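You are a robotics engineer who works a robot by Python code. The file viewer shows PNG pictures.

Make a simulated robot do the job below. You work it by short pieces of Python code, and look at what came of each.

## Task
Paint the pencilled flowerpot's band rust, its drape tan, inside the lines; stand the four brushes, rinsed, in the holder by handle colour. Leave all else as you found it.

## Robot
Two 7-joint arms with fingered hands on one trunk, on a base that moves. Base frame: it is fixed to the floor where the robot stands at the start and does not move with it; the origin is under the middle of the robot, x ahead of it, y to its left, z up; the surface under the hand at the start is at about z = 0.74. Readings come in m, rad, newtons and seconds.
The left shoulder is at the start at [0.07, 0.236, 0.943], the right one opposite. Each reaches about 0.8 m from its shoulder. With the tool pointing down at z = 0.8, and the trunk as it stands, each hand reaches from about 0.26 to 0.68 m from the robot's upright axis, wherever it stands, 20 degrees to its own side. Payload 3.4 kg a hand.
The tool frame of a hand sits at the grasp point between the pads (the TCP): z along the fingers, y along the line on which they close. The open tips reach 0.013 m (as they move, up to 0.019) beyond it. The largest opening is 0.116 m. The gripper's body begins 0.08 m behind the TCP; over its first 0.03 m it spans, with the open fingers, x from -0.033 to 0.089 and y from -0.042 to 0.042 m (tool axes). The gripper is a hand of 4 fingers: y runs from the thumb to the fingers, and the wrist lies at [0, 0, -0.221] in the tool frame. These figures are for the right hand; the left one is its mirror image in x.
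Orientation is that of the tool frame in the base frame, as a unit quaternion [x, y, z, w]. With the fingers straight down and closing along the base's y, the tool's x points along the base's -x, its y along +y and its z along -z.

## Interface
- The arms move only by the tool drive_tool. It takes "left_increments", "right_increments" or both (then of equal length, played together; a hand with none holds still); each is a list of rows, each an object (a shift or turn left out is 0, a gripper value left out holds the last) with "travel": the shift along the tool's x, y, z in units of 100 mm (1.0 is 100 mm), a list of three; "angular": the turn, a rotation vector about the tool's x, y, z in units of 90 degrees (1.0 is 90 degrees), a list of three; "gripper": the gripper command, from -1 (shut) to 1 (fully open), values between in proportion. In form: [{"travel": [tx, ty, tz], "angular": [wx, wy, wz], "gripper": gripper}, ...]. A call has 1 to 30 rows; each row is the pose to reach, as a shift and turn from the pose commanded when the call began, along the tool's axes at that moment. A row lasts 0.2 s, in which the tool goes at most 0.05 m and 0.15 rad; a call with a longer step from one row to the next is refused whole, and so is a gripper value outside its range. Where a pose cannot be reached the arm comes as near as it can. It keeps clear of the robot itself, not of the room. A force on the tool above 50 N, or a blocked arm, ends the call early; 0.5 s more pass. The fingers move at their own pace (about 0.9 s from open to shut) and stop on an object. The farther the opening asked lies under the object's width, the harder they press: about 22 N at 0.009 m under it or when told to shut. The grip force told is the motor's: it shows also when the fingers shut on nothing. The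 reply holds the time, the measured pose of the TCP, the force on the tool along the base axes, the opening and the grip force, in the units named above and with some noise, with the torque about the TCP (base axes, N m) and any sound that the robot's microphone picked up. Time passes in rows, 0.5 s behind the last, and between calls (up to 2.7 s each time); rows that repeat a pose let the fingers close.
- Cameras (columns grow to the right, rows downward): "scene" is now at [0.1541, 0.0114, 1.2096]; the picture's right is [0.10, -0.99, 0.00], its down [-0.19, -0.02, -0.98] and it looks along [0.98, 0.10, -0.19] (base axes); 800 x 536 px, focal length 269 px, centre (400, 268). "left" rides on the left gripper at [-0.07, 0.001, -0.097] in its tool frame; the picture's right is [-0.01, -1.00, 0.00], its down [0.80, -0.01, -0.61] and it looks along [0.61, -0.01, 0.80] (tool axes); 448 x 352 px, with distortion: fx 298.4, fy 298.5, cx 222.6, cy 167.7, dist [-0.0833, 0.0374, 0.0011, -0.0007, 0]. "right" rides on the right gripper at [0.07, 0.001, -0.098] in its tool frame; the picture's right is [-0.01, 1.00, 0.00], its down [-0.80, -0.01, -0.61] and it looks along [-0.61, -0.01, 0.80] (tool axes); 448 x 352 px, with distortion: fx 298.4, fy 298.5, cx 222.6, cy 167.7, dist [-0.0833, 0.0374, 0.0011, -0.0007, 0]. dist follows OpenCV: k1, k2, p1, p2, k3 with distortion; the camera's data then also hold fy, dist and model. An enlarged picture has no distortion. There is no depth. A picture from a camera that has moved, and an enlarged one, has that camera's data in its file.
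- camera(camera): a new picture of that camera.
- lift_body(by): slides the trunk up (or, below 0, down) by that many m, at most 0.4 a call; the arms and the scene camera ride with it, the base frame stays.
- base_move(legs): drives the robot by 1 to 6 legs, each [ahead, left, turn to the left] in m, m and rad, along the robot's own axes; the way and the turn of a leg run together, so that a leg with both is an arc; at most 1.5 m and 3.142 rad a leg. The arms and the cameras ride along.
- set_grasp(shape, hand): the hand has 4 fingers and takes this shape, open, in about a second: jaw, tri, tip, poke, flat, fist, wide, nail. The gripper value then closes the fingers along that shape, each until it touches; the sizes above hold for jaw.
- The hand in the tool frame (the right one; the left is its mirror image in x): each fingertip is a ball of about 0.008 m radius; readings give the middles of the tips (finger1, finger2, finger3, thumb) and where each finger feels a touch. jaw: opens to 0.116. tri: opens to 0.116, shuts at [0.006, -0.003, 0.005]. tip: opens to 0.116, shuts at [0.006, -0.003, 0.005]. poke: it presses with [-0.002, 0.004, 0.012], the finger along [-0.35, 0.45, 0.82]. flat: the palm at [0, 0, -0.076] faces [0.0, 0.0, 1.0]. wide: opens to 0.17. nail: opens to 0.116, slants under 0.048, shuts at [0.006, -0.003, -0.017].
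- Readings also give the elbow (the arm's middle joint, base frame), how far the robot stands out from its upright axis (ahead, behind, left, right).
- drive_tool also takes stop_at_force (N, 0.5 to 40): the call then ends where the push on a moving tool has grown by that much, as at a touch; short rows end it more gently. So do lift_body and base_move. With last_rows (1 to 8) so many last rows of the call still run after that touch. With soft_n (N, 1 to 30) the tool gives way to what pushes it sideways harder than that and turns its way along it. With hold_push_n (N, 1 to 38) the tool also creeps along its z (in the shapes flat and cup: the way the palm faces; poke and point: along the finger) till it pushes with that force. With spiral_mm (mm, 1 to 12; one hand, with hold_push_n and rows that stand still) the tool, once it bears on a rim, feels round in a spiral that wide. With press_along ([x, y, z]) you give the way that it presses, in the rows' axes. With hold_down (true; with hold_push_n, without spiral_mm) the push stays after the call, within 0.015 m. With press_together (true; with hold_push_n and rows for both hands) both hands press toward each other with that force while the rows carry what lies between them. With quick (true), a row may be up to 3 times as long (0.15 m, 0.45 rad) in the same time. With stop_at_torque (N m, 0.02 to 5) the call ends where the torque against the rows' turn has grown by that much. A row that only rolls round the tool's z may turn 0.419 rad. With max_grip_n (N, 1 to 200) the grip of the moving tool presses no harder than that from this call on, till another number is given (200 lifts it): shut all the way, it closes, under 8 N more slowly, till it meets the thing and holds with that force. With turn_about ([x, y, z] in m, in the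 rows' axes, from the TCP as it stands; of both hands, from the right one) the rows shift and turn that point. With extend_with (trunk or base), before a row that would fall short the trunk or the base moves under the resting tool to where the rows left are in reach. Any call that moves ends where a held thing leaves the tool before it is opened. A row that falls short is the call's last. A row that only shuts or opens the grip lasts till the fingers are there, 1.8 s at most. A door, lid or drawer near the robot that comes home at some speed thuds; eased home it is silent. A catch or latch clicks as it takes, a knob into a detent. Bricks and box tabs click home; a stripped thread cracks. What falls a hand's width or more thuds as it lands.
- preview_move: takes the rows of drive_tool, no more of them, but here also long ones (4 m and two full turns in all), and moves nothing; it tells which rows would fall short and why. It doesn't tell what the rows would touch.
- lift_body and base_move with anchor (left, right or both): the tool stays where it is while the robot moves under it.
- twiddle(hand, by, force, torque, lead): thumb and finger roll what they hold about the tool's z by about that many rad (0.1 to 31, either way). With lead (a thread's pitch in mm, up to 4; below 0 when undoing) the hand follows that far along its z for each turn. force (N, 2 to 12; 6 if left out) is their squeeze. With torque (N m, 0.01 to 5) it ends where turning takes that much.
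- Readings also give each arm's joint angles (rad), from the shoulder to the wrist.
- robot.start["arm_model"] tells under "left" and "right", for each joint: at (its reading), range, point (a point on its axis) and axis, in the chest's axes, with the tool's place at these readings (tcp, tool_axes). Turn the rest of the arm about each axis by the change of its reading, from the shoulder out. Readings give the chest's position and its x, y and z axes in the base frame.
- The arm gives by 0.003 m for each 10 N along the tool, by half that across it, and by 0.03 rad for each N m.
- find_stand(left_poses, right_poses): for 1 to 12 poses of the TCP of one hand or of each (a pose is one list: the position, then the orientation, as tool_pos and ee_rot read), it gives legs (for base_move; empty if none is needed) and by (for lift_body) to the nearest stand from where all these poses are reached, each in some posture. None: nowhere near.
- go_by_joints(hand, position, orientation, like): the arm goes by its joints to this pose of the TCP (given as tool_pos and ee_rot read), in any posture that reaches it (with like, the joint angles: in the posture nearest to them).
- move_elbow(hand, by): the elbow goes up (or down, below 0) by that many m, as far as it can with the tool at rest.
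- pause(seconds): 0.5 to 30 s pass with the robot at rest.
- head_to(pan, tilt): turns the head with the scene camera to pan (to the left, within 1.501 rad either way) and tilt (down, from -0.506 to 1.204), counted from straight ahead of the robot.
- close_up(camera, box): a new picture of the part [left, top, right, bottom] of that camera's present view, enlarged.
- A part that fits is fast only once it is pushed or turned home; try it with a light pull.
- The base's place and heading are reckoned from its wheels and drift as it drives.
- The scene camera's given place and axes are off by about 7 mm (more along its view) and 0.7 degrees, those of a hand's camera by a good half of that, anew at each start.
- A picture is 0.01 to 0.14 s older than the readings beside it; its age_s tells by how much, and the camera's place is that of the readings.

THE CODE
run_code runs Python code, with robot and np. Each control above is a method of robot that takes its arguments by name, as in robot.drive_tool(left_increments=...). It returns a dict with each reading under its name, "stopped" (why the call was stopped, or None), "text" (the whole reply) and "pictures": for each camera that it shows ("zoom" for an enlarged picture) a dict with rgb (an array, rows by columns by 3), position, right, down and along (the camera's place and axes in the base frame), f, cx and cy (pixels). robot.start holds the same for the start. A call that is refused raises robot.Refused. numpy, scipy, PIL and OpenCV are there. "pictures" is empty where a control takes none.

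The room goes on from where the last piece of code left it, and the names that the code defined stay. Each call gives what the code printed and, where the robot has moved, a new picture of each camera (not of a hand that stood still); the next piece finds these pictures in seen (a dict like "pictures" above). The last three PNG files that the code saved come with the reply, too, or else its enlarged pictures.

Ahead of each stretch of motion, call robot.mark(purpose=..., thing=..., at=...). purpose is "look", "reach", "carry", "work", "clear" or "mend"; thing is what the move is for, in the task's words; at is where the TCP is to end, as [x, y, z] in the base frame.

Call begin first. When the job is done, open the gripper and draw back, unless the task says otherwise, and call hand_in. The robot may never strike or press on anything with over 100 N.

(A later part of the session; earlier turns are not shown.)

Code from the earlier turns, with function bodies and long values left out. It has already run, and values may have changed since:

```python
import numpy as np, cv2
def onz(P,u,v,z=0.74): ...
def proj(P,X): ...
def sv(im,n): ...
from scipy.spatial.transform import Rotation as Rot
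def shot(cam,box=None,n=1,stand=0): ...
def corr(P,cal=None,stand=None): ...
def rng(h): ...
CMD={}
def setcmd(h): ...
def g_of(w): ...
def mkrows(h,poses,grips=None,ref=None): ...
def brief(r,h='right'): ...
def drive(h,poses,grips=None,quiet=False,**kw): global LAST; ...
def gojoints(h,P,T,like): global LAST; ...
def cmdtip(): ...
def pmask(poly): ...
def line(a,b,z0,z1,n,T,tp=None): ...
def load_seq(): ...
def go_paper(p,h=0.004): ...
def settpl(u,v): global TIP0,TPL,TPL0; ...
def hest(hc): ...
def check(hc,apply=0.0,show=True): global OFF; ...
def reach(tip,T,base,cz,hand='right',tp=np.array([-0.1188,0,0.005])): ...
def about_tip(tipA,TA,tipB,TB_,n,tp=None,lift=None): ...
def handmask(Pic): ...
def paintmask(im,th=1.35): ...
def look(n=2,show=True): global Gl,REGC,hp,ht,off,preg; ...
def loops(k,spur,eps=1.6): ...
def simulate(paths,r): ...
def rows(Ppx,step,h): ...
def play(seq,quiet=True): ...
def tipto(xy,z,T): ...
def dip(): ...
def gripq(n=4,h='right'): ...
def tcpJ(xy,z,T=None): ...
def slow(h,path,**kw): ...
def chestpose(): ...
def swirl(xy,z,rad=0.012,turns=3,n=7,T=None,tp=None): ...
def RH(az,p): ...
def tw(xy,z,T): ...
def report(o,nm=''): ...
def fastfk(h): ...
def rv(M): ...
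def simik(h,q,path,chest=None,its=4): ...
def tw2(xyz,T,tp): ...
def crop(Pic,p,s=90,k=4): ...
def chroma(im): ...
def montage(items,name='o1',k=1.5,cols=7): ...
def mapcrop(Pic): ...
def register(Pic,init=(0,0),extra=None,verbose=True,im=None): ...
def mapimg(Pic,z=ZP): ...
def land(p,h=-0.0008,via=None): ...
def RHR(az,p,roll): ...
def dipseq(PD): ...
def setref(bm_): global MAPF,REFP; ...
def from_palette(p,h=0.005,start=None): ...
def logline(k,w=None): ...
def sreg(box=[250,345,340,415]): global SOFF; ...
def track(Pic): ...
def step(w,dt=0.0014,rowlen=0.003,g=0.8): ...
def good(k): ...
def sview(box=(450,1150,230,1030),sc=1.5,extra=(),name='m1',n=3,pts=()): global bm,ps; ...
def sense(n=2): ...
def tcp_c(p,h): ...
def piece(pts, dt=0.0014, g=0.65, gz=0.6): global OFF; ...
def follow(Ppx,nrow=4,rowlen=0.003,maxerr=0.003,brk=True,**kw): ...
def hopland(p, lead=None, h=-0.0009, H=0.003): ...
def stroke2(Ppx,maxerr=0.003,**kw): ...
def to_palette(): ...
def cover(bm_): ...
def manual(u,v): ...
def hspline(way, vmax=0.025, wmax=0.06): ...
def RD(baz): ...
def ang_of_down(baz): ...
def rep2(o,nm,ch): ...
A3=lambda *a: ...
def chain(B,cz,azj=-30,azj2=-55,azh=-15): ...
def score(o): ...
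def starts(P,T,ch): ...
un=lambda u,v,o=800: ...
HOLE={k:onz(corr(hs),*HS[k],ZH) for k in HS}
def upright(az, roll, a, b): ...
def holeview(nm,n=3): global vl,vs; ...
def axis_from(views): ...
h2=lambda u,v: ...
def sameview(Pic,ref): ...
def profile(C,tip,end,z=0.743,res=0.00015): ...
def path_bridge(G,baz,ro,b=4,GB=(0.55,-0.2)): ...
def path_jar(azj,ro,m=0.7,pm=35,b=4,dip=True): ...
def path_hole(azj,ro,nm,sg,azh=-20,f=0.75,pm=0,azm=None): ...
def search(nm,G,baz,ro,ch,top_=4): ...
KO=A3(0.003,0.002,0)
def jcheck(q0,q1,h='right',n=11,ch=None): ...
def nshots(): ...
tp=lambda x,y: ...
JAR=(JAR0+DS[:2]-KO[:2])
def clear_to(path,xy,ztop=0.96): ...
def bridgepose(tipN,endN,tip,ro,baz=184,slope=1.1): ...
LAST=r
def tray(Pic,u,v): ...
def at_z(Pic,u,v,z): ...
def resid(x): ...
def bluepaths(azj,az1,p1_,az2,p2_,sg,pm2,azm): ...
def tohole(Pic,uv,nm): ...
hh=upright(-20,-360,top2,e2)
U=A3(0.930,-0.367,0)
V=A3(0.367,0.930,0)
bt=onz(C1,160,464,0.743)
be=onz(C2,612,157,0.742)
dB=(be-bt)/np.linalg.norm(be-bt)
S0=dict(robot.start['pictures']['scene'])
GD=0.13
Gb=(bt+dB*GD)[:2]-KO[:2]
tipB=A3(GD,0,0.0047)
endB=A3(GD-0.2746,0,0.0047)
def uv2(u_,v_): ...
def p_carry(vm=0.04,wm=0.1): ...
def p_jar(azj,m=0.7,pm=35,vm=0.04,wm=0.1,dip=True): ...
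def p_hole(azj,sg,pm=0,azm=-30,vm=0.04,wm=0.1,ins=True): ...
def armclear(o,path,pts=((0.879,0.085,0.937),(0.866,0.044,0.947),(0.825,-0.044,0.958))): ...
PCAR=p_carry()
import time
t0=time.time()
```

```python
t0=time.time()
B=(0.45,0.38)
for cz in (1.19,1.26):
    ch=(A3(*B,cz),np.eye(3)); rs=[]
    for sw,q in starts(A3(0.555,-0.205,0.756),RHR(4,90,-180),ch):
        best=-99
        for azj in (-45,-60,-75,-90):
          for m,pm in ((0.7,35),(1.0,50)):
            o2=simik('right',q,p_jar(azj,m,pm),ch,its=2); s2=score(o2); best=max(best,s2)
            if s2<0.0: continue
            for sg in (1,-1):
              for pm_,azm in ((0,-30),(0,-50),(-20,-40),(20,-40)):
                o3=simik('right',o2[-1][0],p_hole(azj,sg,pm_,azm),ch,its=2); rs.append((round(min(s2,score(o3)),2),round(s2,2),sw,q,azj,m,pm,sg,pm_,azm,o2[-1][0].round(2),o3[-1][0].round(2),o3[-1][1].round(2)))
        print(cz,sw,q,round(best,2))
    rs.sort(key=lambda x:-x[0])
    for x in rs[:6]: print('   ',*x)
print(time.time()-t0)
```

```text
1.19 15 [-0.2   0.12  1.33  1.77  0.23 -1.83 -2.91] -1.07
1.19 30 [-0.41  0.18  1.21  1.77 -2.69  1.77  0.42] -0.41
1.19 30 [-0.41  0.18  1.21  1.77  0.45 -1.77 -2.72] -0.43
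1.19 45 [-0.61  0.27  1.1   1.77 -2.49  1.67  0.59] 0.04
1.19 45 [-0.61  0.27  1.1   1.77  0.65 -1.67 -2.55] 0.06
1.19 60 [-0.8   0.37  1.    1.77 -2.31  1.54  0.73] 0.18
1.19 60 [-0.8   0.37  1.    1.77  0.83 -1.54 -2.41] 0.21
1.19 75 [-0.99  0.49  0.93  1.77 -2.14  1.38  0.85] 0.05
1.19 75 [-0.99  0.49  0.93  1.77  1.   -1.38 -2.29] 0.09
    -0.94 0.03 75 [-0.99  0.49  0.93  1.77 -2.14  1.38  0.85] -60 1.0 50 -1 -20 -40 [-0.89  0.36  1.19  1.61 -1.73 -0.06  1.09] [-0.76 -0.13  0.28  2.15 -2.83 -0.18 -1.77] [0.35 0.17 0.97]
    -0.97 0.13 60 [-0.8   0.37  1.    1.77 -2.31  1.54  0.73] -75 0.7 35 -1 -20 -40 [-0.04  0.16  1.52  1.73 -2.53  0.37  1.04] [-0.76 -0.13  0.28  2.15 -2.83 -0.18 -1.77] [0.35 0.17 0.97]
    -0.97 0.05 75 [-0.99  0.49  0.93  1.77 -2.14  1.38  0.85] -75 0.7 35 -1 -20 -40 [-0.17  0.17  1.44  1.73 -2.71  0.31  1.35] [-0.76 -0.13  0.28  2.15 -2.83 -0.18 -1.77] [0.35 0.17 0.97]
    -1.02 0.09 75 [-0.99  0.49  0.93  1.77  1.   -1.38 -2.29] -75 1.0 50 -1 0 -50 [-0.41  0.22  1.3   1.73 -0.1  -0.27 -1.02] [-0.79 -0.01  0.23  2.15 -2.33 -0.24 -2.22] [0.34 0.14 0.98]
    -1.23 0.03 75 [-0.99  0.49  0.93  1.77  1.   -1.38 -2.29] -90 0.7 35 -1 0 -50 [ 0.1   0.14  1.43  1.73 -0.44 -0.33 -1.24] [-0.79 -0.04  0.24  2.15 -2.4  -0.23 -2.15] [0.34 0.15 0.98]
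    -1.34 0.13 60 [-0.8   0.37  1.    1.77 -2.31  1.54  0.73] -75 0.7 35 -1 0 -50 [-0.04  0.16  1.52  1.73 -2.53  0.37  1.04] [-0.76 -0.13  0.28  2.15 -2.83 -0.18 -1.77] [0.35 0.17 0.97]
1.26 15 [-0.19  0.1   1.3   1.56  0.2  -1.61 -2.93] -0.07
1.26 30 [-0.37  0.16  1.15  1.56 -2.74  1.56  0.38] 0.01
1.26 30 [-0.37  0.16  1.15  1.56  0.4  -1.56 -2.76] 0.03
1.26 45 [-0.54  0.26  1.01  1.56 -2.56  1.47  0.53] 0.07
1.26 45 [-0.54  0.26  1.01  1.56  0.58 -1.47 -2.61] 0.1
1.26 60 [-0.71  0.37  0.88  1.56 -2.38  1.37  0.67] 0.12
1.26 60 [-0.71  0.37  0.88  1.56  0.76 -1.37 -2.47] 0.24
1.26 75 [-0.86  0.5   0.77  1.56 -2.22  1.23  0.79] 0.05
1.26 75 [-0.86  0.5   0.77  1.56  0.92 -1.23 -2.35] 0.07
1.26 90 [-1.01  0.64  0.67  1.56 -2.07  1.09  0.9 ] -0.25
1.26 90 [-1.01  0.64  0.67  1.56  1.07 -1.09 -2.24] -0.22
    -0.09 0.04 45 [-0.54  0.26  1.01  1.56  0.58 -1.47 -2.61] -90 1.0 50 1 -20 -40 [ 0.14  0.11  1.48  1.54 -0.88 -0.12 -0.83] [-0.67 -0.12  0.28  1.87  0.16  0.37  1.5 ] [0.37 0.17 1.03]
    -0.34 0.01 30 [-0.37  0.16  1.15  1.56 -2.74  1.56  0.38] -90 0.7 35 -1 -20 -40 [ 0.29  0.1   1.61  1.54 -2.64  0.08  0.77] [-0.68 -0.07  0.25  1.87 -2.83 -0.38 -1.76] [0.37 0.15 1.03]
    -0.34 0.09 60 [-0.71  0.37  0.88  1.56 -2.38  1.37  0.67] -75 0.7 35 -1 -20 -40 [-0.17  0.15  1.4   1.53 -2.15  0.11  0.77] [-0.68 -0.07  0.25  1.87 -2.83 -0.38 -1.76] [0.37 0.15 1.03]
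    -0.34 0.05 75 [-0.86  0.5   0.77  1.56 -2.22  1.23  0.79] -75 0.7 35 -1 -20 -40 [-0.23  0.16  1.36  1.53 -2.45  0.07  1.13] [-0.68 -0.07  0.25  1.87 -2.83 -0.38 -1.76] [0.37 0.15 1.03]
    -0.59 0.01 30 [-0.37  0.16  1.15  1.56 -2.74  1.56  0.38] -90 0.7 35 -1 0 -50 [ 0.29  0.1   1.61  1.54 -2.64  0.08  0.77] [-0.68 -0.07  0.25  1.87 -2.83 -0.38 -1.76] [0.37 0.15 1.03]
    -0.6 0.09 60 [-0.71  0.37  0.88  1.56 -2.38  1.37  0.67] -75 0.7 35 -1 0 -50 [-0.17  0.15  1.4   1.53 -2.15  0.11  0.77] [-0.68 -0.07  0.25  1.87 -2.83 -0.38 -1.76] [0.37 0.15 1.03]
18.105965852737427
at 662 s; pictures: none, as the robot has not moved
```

```python
def simanchor(q,P,T,c0,c1,n=14):
    out=[]
    for s_ in np.linspace(0,1,n+1)[1:]:
        o=simik('right',q,[(P,T)],(c0+(c1-c0)*s_,np.eye(3)),its=3); q=o[-1][0]; out.append(o[-1])
    return out
def p_jar2(azj,m=0.7,pm=35,vm=0.04,wm=0.1,dip=True,P0=None):
    b=(4,90,-180); j=(azj,0,-180); PJ=np.r_[JAR,0.862]-RHR(*j)@tipB
    return hspline([(A3(0.555,-0.21,0.80) if P0 is None else P0,b),(A3(0.575,-0.33,0.965),(b[0]+(azj-b[0])*m,pm,-180)),(PJ,j)]+([(PJ-[0,0,0.095],j),(PJ,j)] if dip else []),vmax=vm,wmax=wm)
t0=time.time()
c0=A3(0.45,0.385,1.19); ch=(c0,np.eye(3))
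for sw,q in starts(*PCAR[0],ch):
    if sw not in (60,75,90) or q[5]>0: continue
    o=simik('right',q,PCAR,ch,its=2); print(sw,q); qb=rep2(o,'carry',ch); rs=[]
    for c1 in (A3(0.236,0.29,1.25),A3(0.236,0.29,1.19),A3(0.30,0.30,1.25)):
        oa=simanchor(qb,A3(0.555,-0.21,0.80),RHR(4,90,-180),c0,c1); qa=rep2(oa,'anchor',None); ch1=(c1,np.eye(3))
        for azj in (-25,-35,-50,-65):
          for m,pm in ((0.7,35),(1.0,50),(1.5,45)):
            o2=simik('right',qa,p_jar2(azj,m,pm),ch1,its=2); s2=score(o2)
            if s2<0.0: continue
            for sg in (1,-1):
              for pm_,azm in ((0,-30),(20,-30)):
                o3=simik('right',o2[-1][0],p_hole(azj,sg,pm_,azm),ch1,its=2); rs.append((round(min(s2,score(o3)),2),round(s2,2),c1,azj,m,pm,sg,pm_,azm,o2[-1][0].round(2),o3[-1][0].round(2)))
    rs.sort(key=lambda x:-x[0])
    for x in rs[:6]: print('   ',*x)
print(time.time()-t0)
```

```text
60 [ 0.92  0.37 -1.01  0.85  0.94 -1.38  0.23]
carry          n 30 step 0.25 margin 0.48(j6) q4 0.85..1.78 err 0.0000 elbz 1.04 end [ 0.37  1.92 -1.71  1.72  2.2  -0.3  -2.34] [ 0.49 -0.12  1.25]
anchor         n 14 step 0.09 margin 0.49(j2) q4 1.67..1.86 err 0.0000 elbz 1.22 end [ 0.13  1.54 -0.85  1.67  1.44 -0.86 -1.48] [ 0.33 -0.22  1.22]
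anchor         n 14 step 0.08 margin 0.47(j2) q4 1.81..1.90 err 0.0000 elbz 1.22 end [ 0.02  1.75 -0.72  1.81  1.6  -0.85 -1.48] [ 0.32 -0.22  1.22]
anchor         n 14 step 0.08 margin 0.48(j2) q4 1.81..1.87 err 0.0000 elbz 1.27 end [ 0.02  1.74 -0.99  1.81  1.52 -0.6  -1.47] [ 0.38 -0.21  1.27]
    0.21 0.22 [0.236 0.29  1.25 ] -50 1.0 50 -1 0 -30 [ 0.7   1.71 -1.76  1.64 -0.67 -1.19  1.2 ] [ 0.76  0.67 -1.62  1.36 -0.78 -1.32 -2.49]
    0.2 0.2 [0.236 0.29  1.25 ] -65 0.7 35 -1 0 -30 [ 1.2   1.63 -2.11  1.66 -0.38 -1.34  0.95] [ 1.    0.62 -1.99  1.36 -0.57 -1.43 -2.35]
    0.2 0.2 [0.236 0.29  1.25 ] -65 0.7 35 -1 20 -30 [ 1.2   1.63 -2.11  1.66 -0.38 -1.34  0.95] [ 0.83  0.66 -1.72  1.36 -0.73 -1.35 -2.46]
    0.19 0.24 [0.236 0.29  1.25 ] -35 1.5 45 -1 0 -30 [ 0.57  1.73 -1.75  1.51 -1.02 -1.13  1.53] [ 0.73  0.67 -1.56  1.36 -0.81 -1.3  -2.51]
    0.18 0.18 [0.236 0.29  1.25 ] -25 0.7 35 1 0 -30 [ 0.62  1.71 -1.85  1.37  1.87  1.14 -1.39] [ 0.8   0.67 -1.67  1.36  2.39  1.33  0.66]
    0.13 0.22 [0.236 0.29  1.25 ] -50 1.0 50 -1 20 -30 [ 0.7   1.71 -1.76  1.64 -0.67 -1.19  1.2 ] [ 0.55  0.65 -1.3   1.36 -0.95 -1.2  -2.6 ]
75 [ 1.03  0.42 -1.29  0.85  1.17 -1.29  0.28]
carry          n 30 step 0.22 margin 0.55(j2) q4 0.85..1.78 err 0.0000 elbz 1.06 end [ 0.63  1.94 -1.88  1.72  2.   -0.38 -2.21] [ 0.47 -0.12  1.24]
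anchor         n 14 step 0.08 margin 0.47(j2) q4 1.67..1.86 err 0.0000 elbz 1.23 end [ 0.57  1.55 -1.31  1.67  1.45 -0.85 -1.47] [ 0.33 -0.22  1.23]
anchor         n 14 step 0.08 margin 0.46(j2) q4 1.81..1.90 err 0.0000 elbz 1.20 end [ 0.55  1.69 -1.18  1.81  1.52 -0.94 -1.48] [ 0.31 -0.22  1.2 ]
anchor         n 14 step 0.07 margin 0.47(j2) q4 1.81..1.87 err 0.0000 elbz 1.26 end [ 0.51  1.71 -1.41  1.81  1.47 -0.67 -1.48] [ 0.37 -0.21  1.26]
    0.23 0.23 [0.236 0.29  1.25 ] -50 1.0 50 -1 0 -30 [ 1.05  1.73 -2.05  1.64 -0.71 -1.16  1.16] [ 0.94  0.64 -1.88  1.36 -0.63 -1.4  -2.4 ]
    0.22 0.23 [0.236 0.29  1.25 ] -50 1.0 50 -1 20 -30 [ 1.05  1.73 -2.05  1.64 -0.71 -1.16  1.16] [ 0.72  0.67 -1.56  1.36 -0.82 -1.3  -2.52]
    0.19 0.23 [0.3  0.3  1.25] -65 1.0 50 -1 0 -30 [ 0.86  1.75 -1.92  1.74 -0.45 -1.36  1.1 ] [ 0.71  0.81 -1.68  1.6  -0.83 -1.46 -2.49]
    0.18 0.18 [0.236 0.29  1.25 ] -35 1.5 45 -1 0 -30 [ 0.96  1.75 -2.06  1.51 -1.08 -1.07  1.49] [ 0.92  0.65 -1.86  1.36 -0.65 -1.39 -2.4 ]
    0.18 0.18 [0.236 0.29  1.25 ] -35 1.5 45 -1 20 -30 [ 0.96  1.75 -2.06  1.51 -1.08 -1.07  1.49] [ 0.66  0.67 -1.46  1.36 -0.87 -1.26 -2.55]
    0.15 0.33 [0.236 0.29  1.25 ] -65 1.0 50 -1 0 -30 [ 0.59  1.62 -1.54  1.66 -0.36 -1.35  0.98] [ 0.69  0.67 -1.5   1.36 -0.84 -1.28 -2.53]
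90 [ 1.15  0.44 -1.58  0.85  1.4  -1.19  0.31]
carry          n 30 step 0.19 margin 0.49(j3) q4 0.85..1.78 err 0.0000 elbz 1.09 end [ 0.95  2.   -2.07  1.72  1.8  -0.49 -2.12] [ 0.44 -0.11  1.23]
anchor         n 14 step 0.07 margin 0.43(j2) q4 1.67..1.86 err 0.0000 elbz 1.23 end [ 0.94  1.55 -1.68  1.67  1.46 -0.84 -1.47] [ 0.33 -0.22  1.23]
anchor         n 14 step 0.07 margin 0.42(j2) q4 1.81..1.90 err 0.0000 elbz 1.19 end [ 0.94  1.68 -1.54  1.81  1.48 -0.98 -1.48] [ 0.3  -0.22  1.19]
anchor         n 14 step 0.06 margin 0.43(j2) q4 1.81..1.87 err 0.0000 elbz 1.25 end [ 0.9   1.71 -1.76  1.81  1.43 -0.72 -1.49] [ 0.36 -0.21  1.25]
    0.31 0.33 [0.236 0.29  1.25 ] -65 1.0 50 -1 0 -30 [ 0.97  1.63 -1.9   1.66 -0.37 -1.35  0.96] [ 0.9   0.65 -1.82  1.36 -0.67 -1.38 -2.42]
    0.27 0.39 [0.236 0.29  1.25 ] -50 1.5 45 -1 0 -30 [ 0.85  1.71 -1.89  1.64 -0.69 -1.18  1.19] [ 0.84  0.66 -1.74  1.36 -0.72 -1.36 -2.45]
    0.24 0.39 [0.236 0.29  1.25 ] -65 1.5 45 -1 0 -30 [ 0.81  1.62 -1.75  1.66 -0.37 -1.35  0.97] [ 0.81  0.67 -1.69  1.36 -0.74 -1.34 -2.47]
    0.22 0.33 [0.236 0.29  1.25 ] -65 1.0 50 -1 20 -30 [ 0.97  1.63 -1.9   1.66 -0.37 -1.35  0.96] [ 0.73  0.67 -1.56  1.36 -0.81 -1.3  -2.51]
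    0.18 0.39 [0.236 0.29  1.25 ] -65 1.5 45 -1 20 -30 [ 0.81  1.62 -1.75  1.66 -0.37 -1.35  0.97] [ 0.64  0.67 -1.43  1.36 -0.88 -1.25 -2.55]
    0.17 0.39 [0.236 0.29  1.25 ] -50 1.5 45 -1 20 -30 [ 0.85  1.71 -1.89  1.64 -0.69 -1.18  1.19] [ 0.63  0.66 -1.42  1.36 -0.89 -1.25 -2.56]
11.027467012405396
at 662 s; pictures: none, as the robot has not moved
```

```python
print(RHR(-82,90,-180).round(2)); print(RHR(8,90,-270).round(2))
P0,T0=CMD['right']; a0=hh; print(a0, Rot.from_matrix(T0.T@RHR(*a0)).magnitude())
DB=A3(0.45-0.2362,0.385-0.2903,0)
PP=A3(0.96,0.17,1.06)-DB
for mid,am in ((A3(0.70,0.01,0.97),(-20,30,-325)),(A3(0.70,0.01,0.97),(-10,35,-310)),(A3(0.71,0.01,0.97),(-20,45,-330))):
    pr=hspline([(P0,a0),(mid,am),(PP,(8,90,-270))],vmax=0.04,wmax=0.11)
    o=simik('right',LAST['right_joint angles'],pr); rep2(o,'pre',None)
    print('  clear blue',clear_to(pr,HOLE['blue']) if False else min(np.hypot(np.linalg.norm((P+T@A3(*e))[:2]-HOLE[k][:2]),max(0,(P+T@A3(*e))[2]-0.96)) for P,T in pr for k in HOLE for e in ((0.033,0.03,0.013),(-0.033,0.03,0.013),(0.033,-0.03,0.013),(-0.033,-0.03,0.013),(0.089,0,-0.09))))
q=o[-1][0]; ch=(A3(0.45,0.385,1.19),np.eye(3))
pdn=hspline([(A3(0.96,0.17,1.0),(8,90,-270)),(A3(1.01,0.16,0.88),(8,90,-270)),(A3(*Gb,0.77),(8,90,-270)),(A3(*Gb,0.735),(8,90,-270))],vmax=0.04)
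o=simik('right',q,pdn,ch); qq=rep2(o,'down',None); print(armclear(o,pdn))
o=simik('right',qq,PCAR,ch); rep2(o,'carry',None); print(armclear(o,PCAR))
PL0,TL0=CMD['left']; PL=A3(0.80,0.505,1.0)-DB
pl=[(PL0+(PL-PL0)*(3*s_**2-2*s_**3),TL0) for s_ in np.linspace(0,1,len(pr)+1)[1:]]
ol=simik('left',LAST['left_joint angles'],pl); print(ol[-1],rng('left'))
```

```text
[[-0.14  0.99  0.  ]
 [ 0.99  0.14 -0.  ]
 [-0.    0.   -1.  ]]
[[ 0.14 -0.99  0.  ]
 [-0.99 -0.14  0.  ]
 [-0.   -0.   -1.  ]]
(-20, np.float64(-2.5600919764812495), np.float64(-361.3537753024428)) 2.1370531286017558e-16
pre            n 24 step 0.15 margin 0.03(j6) q4 1.58..2.40 err 0.0276 elbz 1.05 end [ 1.08  0.62 -0.79  1.6   1.15 -1.98 -2.56] [ 0.52 -0.09  1.16]
  clear blue 0.07074552792282712
pre            n 24 step 0.18 margin 0.03(j6) q4 1.57..2.41 err 0.0140 elbz 1.05 end [ 1.1   0.63 -0.82  1.6   1.17 -1.98 -2.55] [ 0.52 -0.09  1.16]
  clear blue 0.07032490100097123
pre            n 24 step 0.17 margin 0.03(j6) q4 1.58..2.31 err 0.0252 elbz 1.05 end [ 1.09  0.62 -0.8   1.6   1.16 -1.98 -2.55] [ 0.52 -0.09  1.16]
  clear blue 0.07039400349726944
down           n  9 step 0.12 margin 0.03(j6) q4 0.80..1.56 err 0.0024 elbz 1.04 end [ 0.91  0.35 -1.01  0.8   0.93 -1.35 -2.93] [0.74 0.08 1.04]
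0.06883105561529676
carry          n 30 step 2.66 margin 0.03(j2) q4 0.06..1.78 err 1.1323 elbz 1.22 end [ 0.2   1.92 -1.6   1.72  2.38 -0.26 -2.47] [ 0.5  -0.12  1.25]
0.1284040099311437
(array([-0.50492091,  1.0734649 , -0.21698297,  2.12402658,  2.78952898,
       -0.64552338, -0.56192591]), array([0.2636272 , 0.76246316, 1.11876485]), np.float64(4.305333252303781e-10)) [[-1.15192  2.96706]
 [-0.40143  2.56563]
 [-2.56563  2.56563]
 [ 0.03491  2.51327]
 [-2.86234  2.86234]
 [-2.00713  2.00713]
 [-3.00197  3.00197]]
at 662 s; pictures: none, as the robot has not moved
```

```python
TP=RHR(-82,90,-180); q0=np.array(LAST['right_joint angles']); ch0=chestpose()
for PPw in (A3(0.94,0.17,1.06),):
    PP=PPw-DB
    for sw,q in starts(PP,TP,ch0):
        if q[5]<0 and sw in (75,90,105):
            print(sw,q)
            pdn=hspline([(PPw-[0,0,0.06],(-82,90,-180)),(A3(1.005,0.16,0.89),(-82,90,-180)),(A3(*Gb,0.77),(-82,90,-180)),(A3(*Gb,0.735),(-82,90,-180))],vmax=0.04)
            o=simik('right',q,pdn,ch); qq=rep2(o,'down',None); print(armclear(o,pdn))
            o=simik('right',qq,PCAR,ch); rep2(o,'carry',None); print(armclear(o,PCAR))
            if sw==90: qP=q
jcheck(q0,qP)
for mid,am in ((A3(0.71,0.0,0.97),(-35,30,-290)),(A3(0.72,0.0,0.97),(-30,20,-270)),(A3(0.72,0.01,0.97),(-50,45,-270))):
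    pr=hspline([(P0,a0),(mid,am),(PP,(-82,90,-180))],vmax=0.04,wmax=0.11)
    o=simik('right',LAST['right_joint angles'],pr); rep2(o,'pre',None)
for az in (-68,-60,-50):
    TL=RHR(az,0,180); n_=12
    pl=hspline([(PL0,(-68,0,180)),(PL,(az,0,180))]); ol=simik('left',LAST['left_joint angles'],pl); print(az,ol[-1][0].round(2),ol[-1][1].round(2))
```

```text
75 [ 1.33  0.81 -1.18  1.7   1.44 -1.81  0.71]
down           n 10 step 0.13 margin 0.21(j6) q4 0.80..1.66 err 0.0000 elbz 1.06 end [ 1.04  0.4  -1.35  0.8   1.21 -1.24  0.27] [0.75 0.07 1.06]
0.07694404043667168
carry          n 30 step 0.21 margin 0.54(j2) q4 0.85..1.78 err 0.0000 elbz 1.07 end [ 0.7   1.95 -1.93  1.72  1.95 -0.4  -2.19] [ 0.46 -0.12  1.24]
0.08331643091959795
90 [ 1.64  0.85 -1.57  1.7   1.62 -1.62  0.71]
down           n 10 step 0.13 margin 0.40(j6) q4 0.80..1.66 err 0.0000 elbz 1.09 end [ 1.18  0.4  -1.69  0.8   1.5  -1.13  0.29] [0.76 0.07 1.09]
0.08777792049120199
carry          n 30 step 0.19 margin 0.42(j3) q4 0.85..1.78 err 0.0000 elbz 1.09 end [ 1.09  2.03 -2.15  1.72  1.71 -0.56 -2.1 ] [ 0.42 -0.11  1.22]
0.0954150665393643
105 [ 1.94  0.81 -1.95  1.7   1.81 -1.44  0.69]
down           n 10 step 0.13 margin 0.55(j3) q4 0.80..1.66 err 0.0000 elbz 1.11 end [ 1.31  0.37 -2.01  0.8   1.77 -1.02  0.29] [0.77 0.07 1.11]
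0.0989453566647371
carry          n 30 step 0.19 margin 0.28(j3) q4 0.85..1.78 err 0.0000 elbz 1.12 end [ 1.46  2.18 -2.29  1.72  1.5  -0.77 -2.09] [ 0.38 -0.09  1.19]
0.10651480176024473
0.0 [ 0.749 -0.015  0.874] cam [0.65 0.02 0.96] low 0.843 wrist [0.54 0.06 0.86] elb [ 0.37 -0.12  1.05]
0.1 [ 0.776 -0.039  0.881] cam [ 0.68 -0.03  0.97] low 0.823 wrist [0.58 0.06 0.9 ] elb [ 0.4  -0.12  1.06]
0.2 [ 0.797 -0.055  0.887] cam [ 0.69 -0.06  0.97] low 0.812 wrist [0.62 0.07 0.93] elb [ 0.42 -0.12  1.07]
0.3 [ 0.81  -0.062  0.894] cam [ 0.69 -0.07  0.96] low 0.816 wrist [0.65 0.07 0.97] elb [ 0.44 -0.12  1.09]
0.4 [ 0.817 -0.061  0.903] cam [ 0.69 -0.06  0.95] low 0.832 wrist [0.67 0.07 1.01] elb [ 0.46 -0.12  1.11]
0.5 [ 0.817 -0.051  0.915] cam [ 0.69 -0.04  0.95] low 0.846 wrist [0.7  0.07 1.05] elb [ 0.48 -0.13  1.13]
0.6 [ 0.812 -0.034  0.932] cam [0.69 0.01 0.96] low 0.876 wrist [0.71 0.07 1.1 ] elb [ 0.49 -0.13  1.16]
0.7 [ 0.8   -0.012  0.954] cam [0.69 0.05 1.  ] low 0.915 wrist [0.72 0.07 1.14] elb [ 0.5  -0.13  1.18]
0.8 [0.782 0.015 0.983] cam [0.7  0.1  1.04] low 0.960 wrist [0.73 0.07 1.19] elb [ 0.51 -0.13  1.21]
0.9 [0.757 0.044 1.018] cam [0.71 0.14 1.1 ] low 0.999 wrist [0.73 0.08 1.24] elb [ 0.51 -0.13  1.24]
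1.0 [0.727 0.074 1.059] cam [0.71 0.16 1.16] low 1.049 wrist [0.73 0.07 1.28] elb [ 0.51 -0.13  1.26]
pre            n 39 step 0.12 margin 0.03(j2) q4 1.55..2.23 err 0.2002 elbz 1.00 end [ 0.88 -0.37  0.44  1.76 -1.05 -1.98 -0.8 ] [0.52 0.14 1.11]
pre            n 41 step 0.12 margin 0.03(j2) q4 1.54..2.23 err 0.1976 elbz 1.00 end [ 0.88 -0.37  0.43  1.76 -1.04 -1.98 -0.79] [0.52 0.14 1.11]
pre            n 36 step 0.10 margin 0.03(j2) q4 1.55..2.08 err 0.1992 elbz 1.00 end [ 0.88 -0.37  0.44  1.76 -1.05 -1.98 -0.8 ] [0.52 0.14 1.11]
-68 [-0.5   1.07 -0.22  2.12  2.79 -0.65 -0.56] [0.26 0.76 1.12]
-60 [-0.66  0.96 -0.11  2.2   2.73 -0.53 -0.59] [0.23 0.75 1.11]
-50 [-0.78  0.79 -0.07  2.29  2.64 -0.4  -0.61] [0.19 0.72 1.09]
at 662 s; pictures: none, as the robot has not moved
```

```python
PR1=A3(0.68,0.03,0.99); a1=(-15,35,-330)
pr=hspline([(P0,a0),(PR1,a1)],vmax=0.035,wmax=0.1); o=simik('right',q0,pr); q1=rep2(o,'back',None)
qP=np.array([1.55,0.85,-1.45,1.7,1.57,-1.68,0.71]); PP=A3(0.94,0.17,1.06)-DB
jcheck(q1,qP)
PL=A3(0.815,0.50,1.0)-DB
pl=[(PL0+(PL-PL0)*(3*s_**2-2*s_**3),TL0) for s_ in np.linspace(0,1,len(pr)+1)[1:]]
print(len(pr),PL)
print(robot.preview_move(left_increments=mkrows('left',pl),right_increments=mkrows('right',pr))['text'])
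```

```text
back           n 11 step 0.15 margin 0.03(j4) q4 1.58..2.48 err 0.0003 elbz 1.05 end [ 0.27  1.16 -0.85  2.48 -0.05 -1.44 -2.72] [ 0.36 -0.19  1.13]
0.0 [0.68 0.03 0.99] cam [ 0.63 -0.    1.11] low 0.933 wrist [0.5  0.08 1.12] elb [ 0.36 -0.19  1.13]
0.1 [0.689 0.027 0.973] cam [ 0.63 -0.03  1.08] low 0.909 wrist [0.53 0.08 1.12] elb [ 0.37 -0.18  1.13]
0.2 [0.697 0.026 0.961] cam [ 0.63 -0.04  1.06] low 0.900 wrist [0.56 0.08 1.12] elb [ 0.39 -0.18  1.13]
0.3 [0.704 0.028 0.955] cam [ 0.62 -0.03  1.03] low 0.902 wrist [0.58 0.08 1.13] elb [ 0.41 -0.17  1.14]
0.4 [0.71  0.031 0.953] cam [ 0.61 -0.01  1.02] low 0.904 wrist [0.61 0.08 1.14] elb [ 0.43 -0.17  1.15]
0.5 [0.715 0.035 0.958] cam [0.6  0.01 1.02] low 0.916 wrist [0.63 0.08 1.16] elb [ 0.44 -0.16  1.16]
0.6 [0.72  0.041 0.967] cam [0.6  0.05 1.04] low 0.936 wrist [0.65 0.08 1.18] elb [ 0.46 -0.16  1.17]
0.7 [0.723 0.048 0.983] cam [0.62 0.09 1.06] low 0.961 wrist [0.67 0.08 1.2 ] elb [ 0.48 -0.15  1.19]
0.8 [0.725 0.056 1.004] cam [0.64 0.12 1.09] low 0.988 wrist [0.69 0.08 1.22] elb [ 0.49 -0.15  1.21]
0.9 [0.727 0.064 1.03 ] cam [0.68 0.15 1.12] low 1.015 wrist [0.71 0.08 1.25] elb [ 0.5  -0.14  1.23]
1.0 [0.727 0.073 1.061] cam [0.71 0.16 1.16] low 1.051 wrist [0.73 0.07 1.28] elb [ 0.51 -0.13  1.25]
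11 [0.6012 0.4053 1.    ]
every row is in reach
left fingertips at the last pose, as now bent (base frame): [[0.664, 0.424, 1.019], [0.664, 0.424, 0.981], [0.541, 0.375, 0.981], [0.541, 0.375, 1.019]]
right fingertips at the last pose, as now bent (base frame): [[0.682, 0.003, 0.992], [0.669, 0.026, 0.965], [0.687, 0.054, 0.98], [0.7, 0.031, 1.007]]
at 662 s; pictures: scene
```

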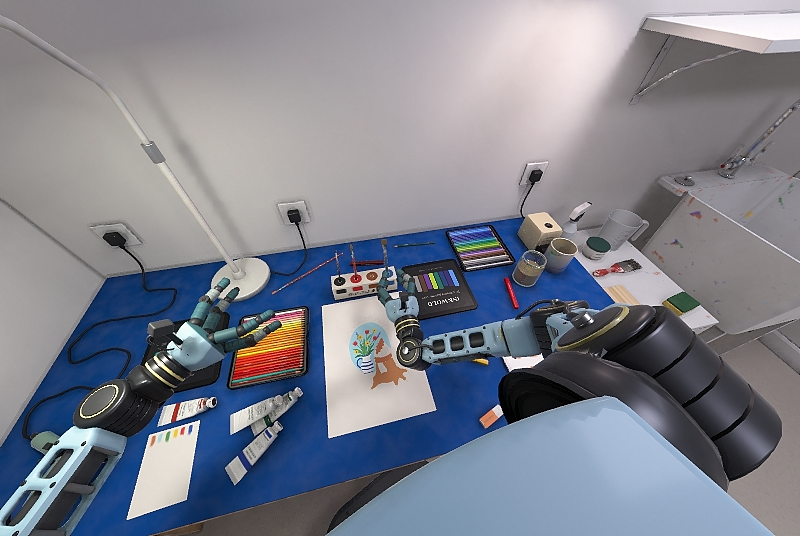

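```python
PR1=A3(0.71,0.03,0.97); a1=(-15,35,-330)
pr=hspline([(P0,a0),(PR1,a1)],vmax=0.035,wmax=0.1); o=simik('right',q0,pr); q1=rep2(o,'back',None)
pl=[(PL0+(PL-PL0)*(3*s_**2-2*s_**3),TL0) for s_ in np.linspace(0,1,len(pr)+1)[1:]]
robot.mark(purpose='reach',thing='brown brush',at=[*Gb,0.736])
r=robot.drive_tool(left_increments=mkrows('left',pl),right_increments=mkrows('right',pr)); LAST=r; CMD['left']=pl[-1]; CMD['right']=pr[-1]
brief(r,'left'); brief(r,'right')
jcheck(np.array(r['right_joint angles']),qP)
```

```text
back           n 11 step 0.15 margin 0.17(j4) q4 1.57..2.34 err 0.0000 elbz 1.05 end [ 0.31  1.08 -0.87  2.34 -0.06 -1.37 -2.76] [ 0.37 -0.18  1.11]
t 664.5 stop None pos [0.601  0.4067 0.999 ] F [-0.6, 0.9, 0.3] M [-0.02, 0.01, 0.0] w 0.1162 gf 0.1 q [-0.475, 0.883, -0.141, 2.094, 2.473, -0.714, -0.297] elb [0.2492, 0.7325, 1.0852]
t 664.5 stop None pos [0.7113 0.031  0.9696] F [0.9, -0.3, -0.3] M [-0.01, -0.02, 0.0] w 0.0191 gf 0.0 q [0.302, 1.066, -0.86, 2.347, -0.07, -1.382, -2.768] elb [0.3664, -0.1758, 1.1141]
0.0 [0.709 0.028 0.971] cam [ 0.66 -0.    1.09] low 0.914 wrist [0.53 0.08 1.1 ] elb [ 0.37 -0.18  1.11]
0.1 [0.717 0.028 0.958] cam [ 0.66 -0.03  1.07] low 0.894 wrist [0.56 0.08 1.1 ] elb [ 0.39 -0.17  1.11]
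0.2 [0.723 0.03  0.95 ] cam [ 0.65 -0.03  1.04] low 0.888 wrist [0.58 0.08 1.11] elb [ 0.4  -0.17  1.12]
0.3 [0.728 0.032 0.947] cam [ 0.64 -0.03  1.02] low 0.893 wrist [0.6  0.08 1.12] elb [ 0.42 -0.17  1.13]
0.4 [0.731 0.036 0.948] cam [ 0.63 -0.01  1.02] low 0.898 wrist [0.62 0.08 1.14] elb [ 0.44 -0.16  1.14]
0.5 [0.733 0.04  0.955] cam [0.62 0.02 1.02] low 0.913 wrist [0.64 0.08 1.15] elb [ 0.45 -0.16  1.15]
0.6 [0.734 0.045 0.966] cam [0.62 0.05 1.03] low 0.935 wrist [0.66 0.08 1.17] elb [ 0.47 -0.15  1.17]
0.7 [0.734 0.05  0.983] cam [0.63 0.09 1.06] low 0.962 wrist [0.68 0.08 1.2 ] elb [ 0.48 -0.15  1.19]
0.8 [0.733 0.057 1.004] cam [0.65 0.12 1.09] low 0.987 wrist [0.7  0.08 1.22] elb [ 0.49 -0.15  1.21]
0.9 [0.73  0.063 1.03 ] cam [0.68 0.15 1.12] low 1.015 wrist [0.71 0.07 1.25] elb [ 0.5  -0.14  1.23]
1.0 [0.727 0.071 1.061] cam [0.71 0.16 1.16] low 1.051 wrist [0.73 0.07 1.28] elb [ 0.51 -0.14  1.25]
at 664 s; pictures: scene, right, left
```

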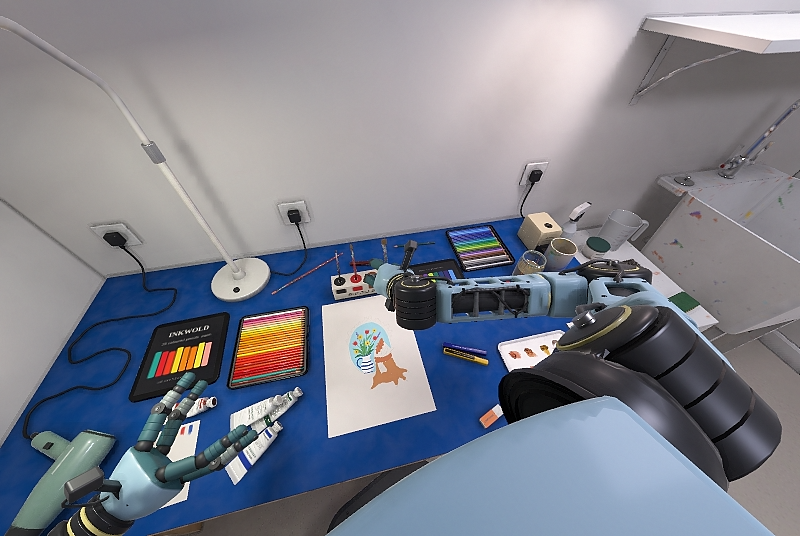

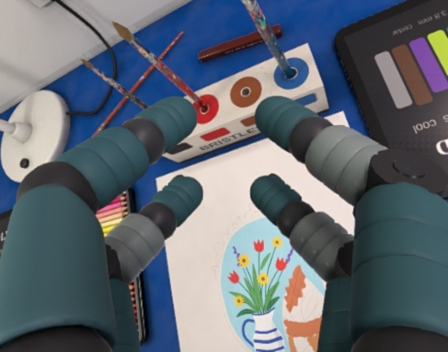

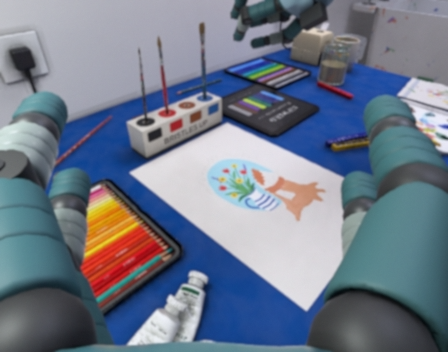

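```python
REF0=shot('scene',None,3); REFp=shot('scene',[430,290,570,384],3); sv(REFp['rgb'],'o1')
r=gojoints('right',PP,TP,qP)
if not r['stopped']:
    r=robot.base_move(legs=[[float(DB[0]),float(DB[1]),0.0]]); LAST=r; print(r['stopped'],r['robot x, y, heading'],r['chest position'],r['stands out']); setcmd('left'); setcmd('right'); print(CMD['left'][0],CMD['right'][0])
```

```text
t 668.0 stop None pos [0.727  0.0758 1.0599] F [-0.6, -0.3, 0.1] M [0.03, -0.02, 0.0] w 0.0191 gf 0.1 q [1.475, 0.843, -1.37, 1.716, 1.525, -1.709, 0.721] elb [0.5057, -0.1363, 1.2457]
   err mm [ 0.8  0.5 -0.1] mrad [-1.5  1.3  3.3]
None [0.4464, 0.3803, -0.004] [0.4488, 0.382, 1.2563] [0.553, 0.263, 0.52, 0.491]
[0.8122 0.4984 0.9986] [0.938  0.169  1.0599]
at 670 s; pictures: scene, right, left, o1.png
```

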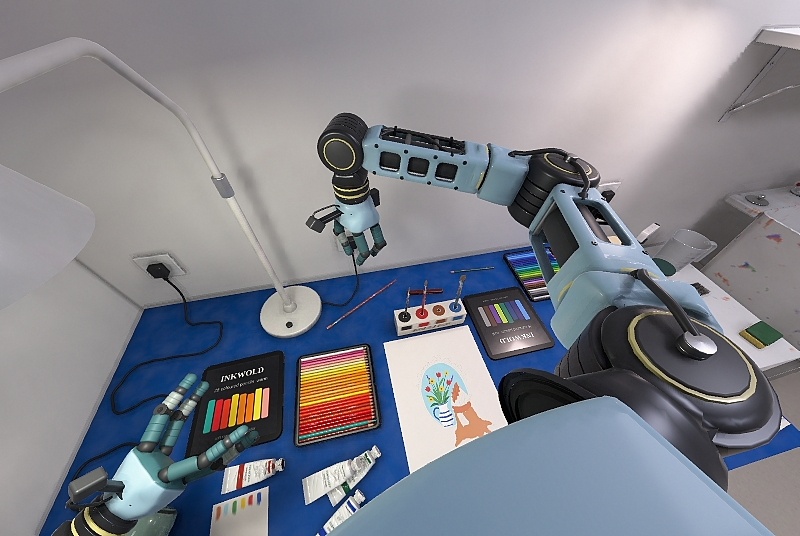

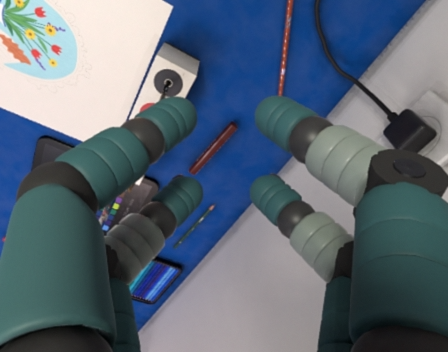

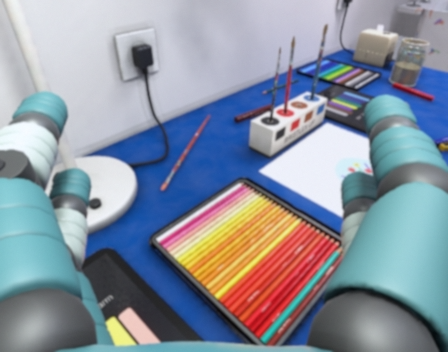

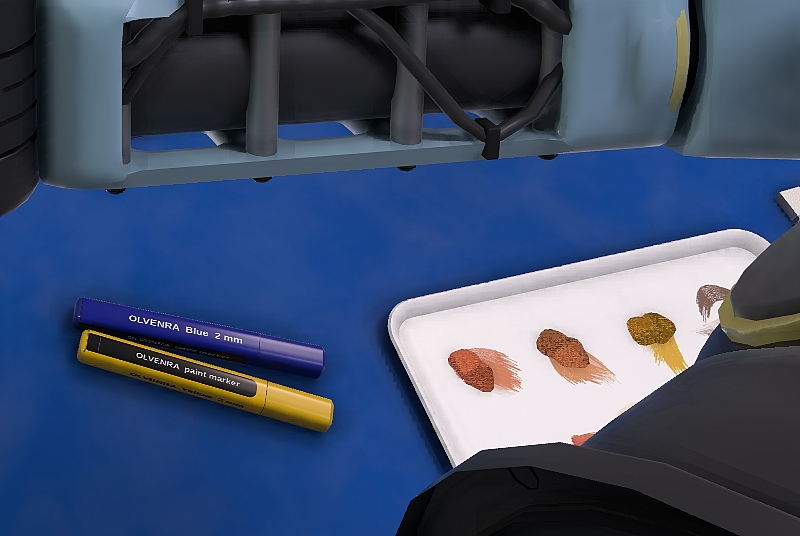

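```python
s=shot('scene',None,1); Cs=corr(s)
ub=proj(Cs,(bt+be)/2); vb=shot('scene',[ub[0]-45,ub[1]-32,ub[0]+45,ub[1]+32],3); sv(vb['rgb'],'o1')
uh=proj(Cs,(HOLE['red']+HOLE['brown'])/2); vh=shot('scene',[uh[0]-48,uh[1]-36,uh[0]+48,uh[1]+28],3); sv(vh['rgb'],'o2')
print(proj(corr(vb),bt),proj(corr(vb),be),[proj(corr(vh),HOLE[k]).round(1) for k in HOLE])
Cp=corr(REFp)
for nm,uv,z in (('pal corner',(392,312),0.751),('rim far',(600,253),0.751),('rim left',(440,435),0.751),('rust',(472,368),0.745),('tan',(562,348),0.745)): print(nm,onz(Cp,*uv,z).round(4))
```

```text
[ 85.77969858 483.32651346] [666.87439436  74.86365444] [array([183.7, 342.1]), array([327. , 314.2]), array([467.7, 287.4]), array([605.2, 260.7])]
pal corner [ 0.4702 -0.1817  0.751 ]
rim far [ 0.4329 -0.2925  0.751 ]
rim left [ 0.4159 -0.1539  0.751 ]
rust [ 0.4297 -0.1953  0.745 ]
tan [ 0.4118 -0.2395  0.745 ]
at 670 s; pictures: o1.png, o2.png
```

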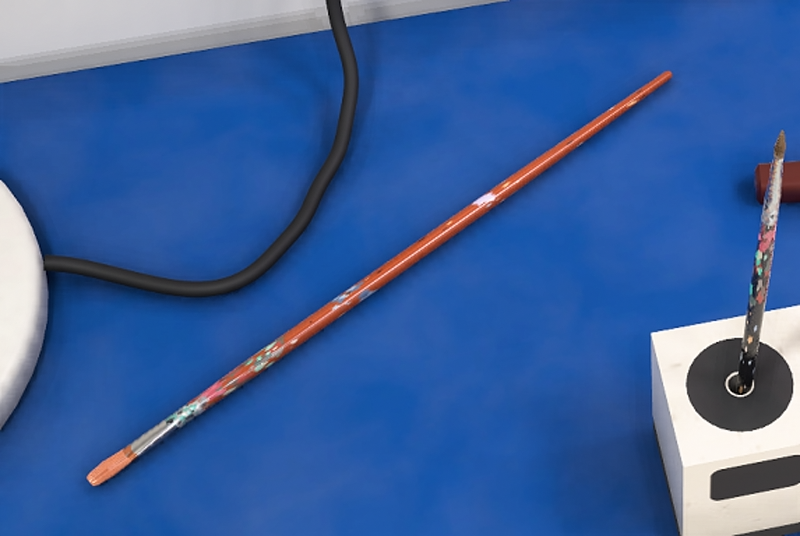

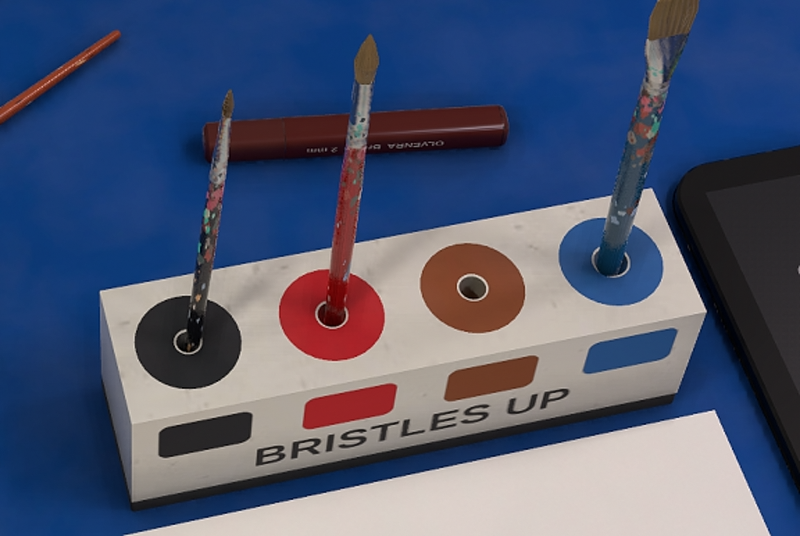

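```python
Cb=corr(vb); bt=onz(Cb,89,481,0.743); be=onz(Cb,671,73,0.742); dB=(be-bt)/np.linalg.norm(be-bt); print(bt,be,np.degrees(np.arctan2(-dB[1],-dB[0])))
Gb=(bt+dB*GD)[:2]-KO[:2]; azp=np.degrees(np.arctan2(dB[1],dB[0])); ap=(azp,90,-180); print(Gb,azp)
robot.mark(purpose='reach',thing='brown brush',at=[*Gb,0.736])
r=robot.set_grasp(shape='nail',hand='right'); LAST=r
r=robot.lift_body(by=float(1.19-r['chest position'][2])); LAST=r; print(r['stopped'],r['chest position']); setcmd('left'); setcmd('right')
P0=CMD['right'][0]; print(P0,r['right_joint angles'])
pdn=hspline([(P0,(-82,90,-180)),(A3(1.003,0.16,0.89),ap),(A3(*Gb,0.772),ap)],vmax=0.035)
o=simik('right',r['right_joint angles'],pdn); rep2(o,'down',None); print(armclear(o,pdn))
print(robot.preview_move(right_increments=mkrows('right',pdn))['text'])
```

```text
[1.00448599 0.28540836 0.743     ] [1.04256987 0.01289933 0.742     ] 97.95571454444973
[1.01947886 0.15466042] -82.04428545555027
None [0.4482, 0.3826, 1.1897]
[0.9378 0.1695 0.9948] [1.471, 0.841, -1.365, 1.714, 1.524, -1.71, 0.719]
down           n  9 step 0.13 margin 0.31(j6) q4 0.93..1.67 err 0.0000 elbz 1.09 end [ 1.17  0.47 -1.51  0.93  1.35 -1.26  0.34] [0.75 0.05 1.09]
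0.10461541436426862
every row is in reach
right fingertips at the last pose, as now bent (base frame): [[1.081, 0.182, 0.766], [1.085, 0.144, 0.766], [0.955, 0.126, 0.766], [0.95, 0.164, 0.767]]
at 672 s; pictures: scene, right, left
```

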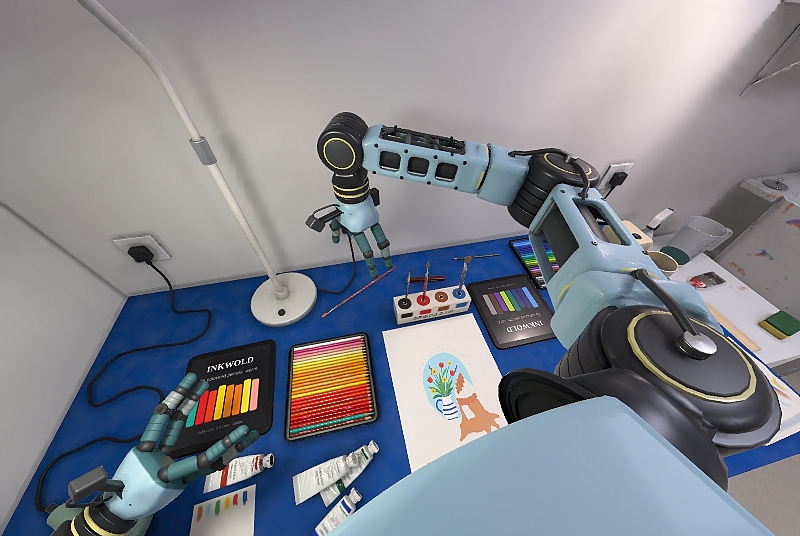

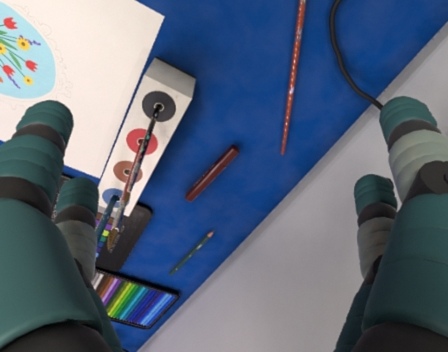

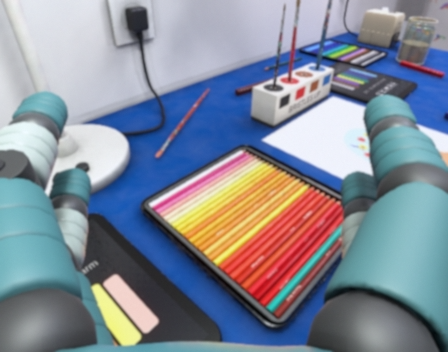

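```python
pdn=hspline([(P0,(-82,90,-180)),(A3(1.0,0.16,0.90),ap),(A3(*Gb,0.764),ap)],vmax=0.03)
r=drive('right',pdn,grips=g_of(0.016)); print(r['right_fingertips'])
ns=nshots(); sv(np.vstack([cv2.resize(x['rgb'],None,fx=1,fy=1) for x in ns]),'o1')
l=shot('left',[120,60,280,185],2); sv(cv2.resize(l['rgb'],None,fx=2,fy=2,interpolation=cv2.INTER_CUBIC),'o2')
```

```text
t 675.1 stop None pos [1.0174 0.155  0.7634] F [-0.1, -0.5, 0.4] M [0.0, 0.01, 0.0] w 0.0157 gf 0.2 q [1.15, 0.475, -1.494, 0.939, 1.333, -1.258, 0.351] elb [0.7493, 0.0463, 1.0844]
   err mm [-2.1  0.3 -0.6] mrad [-0.2  2.8 -1.6]
[[0.0188, 0.0163, -0.0171], [-0.0186, 0.0165, -0.017], [-0.0195, -0.0159, -0.0171], [0.0184, -0.0164, -0.0179]]
at 675 s; pictures: scene, right, left, o1.png, o2.png
```

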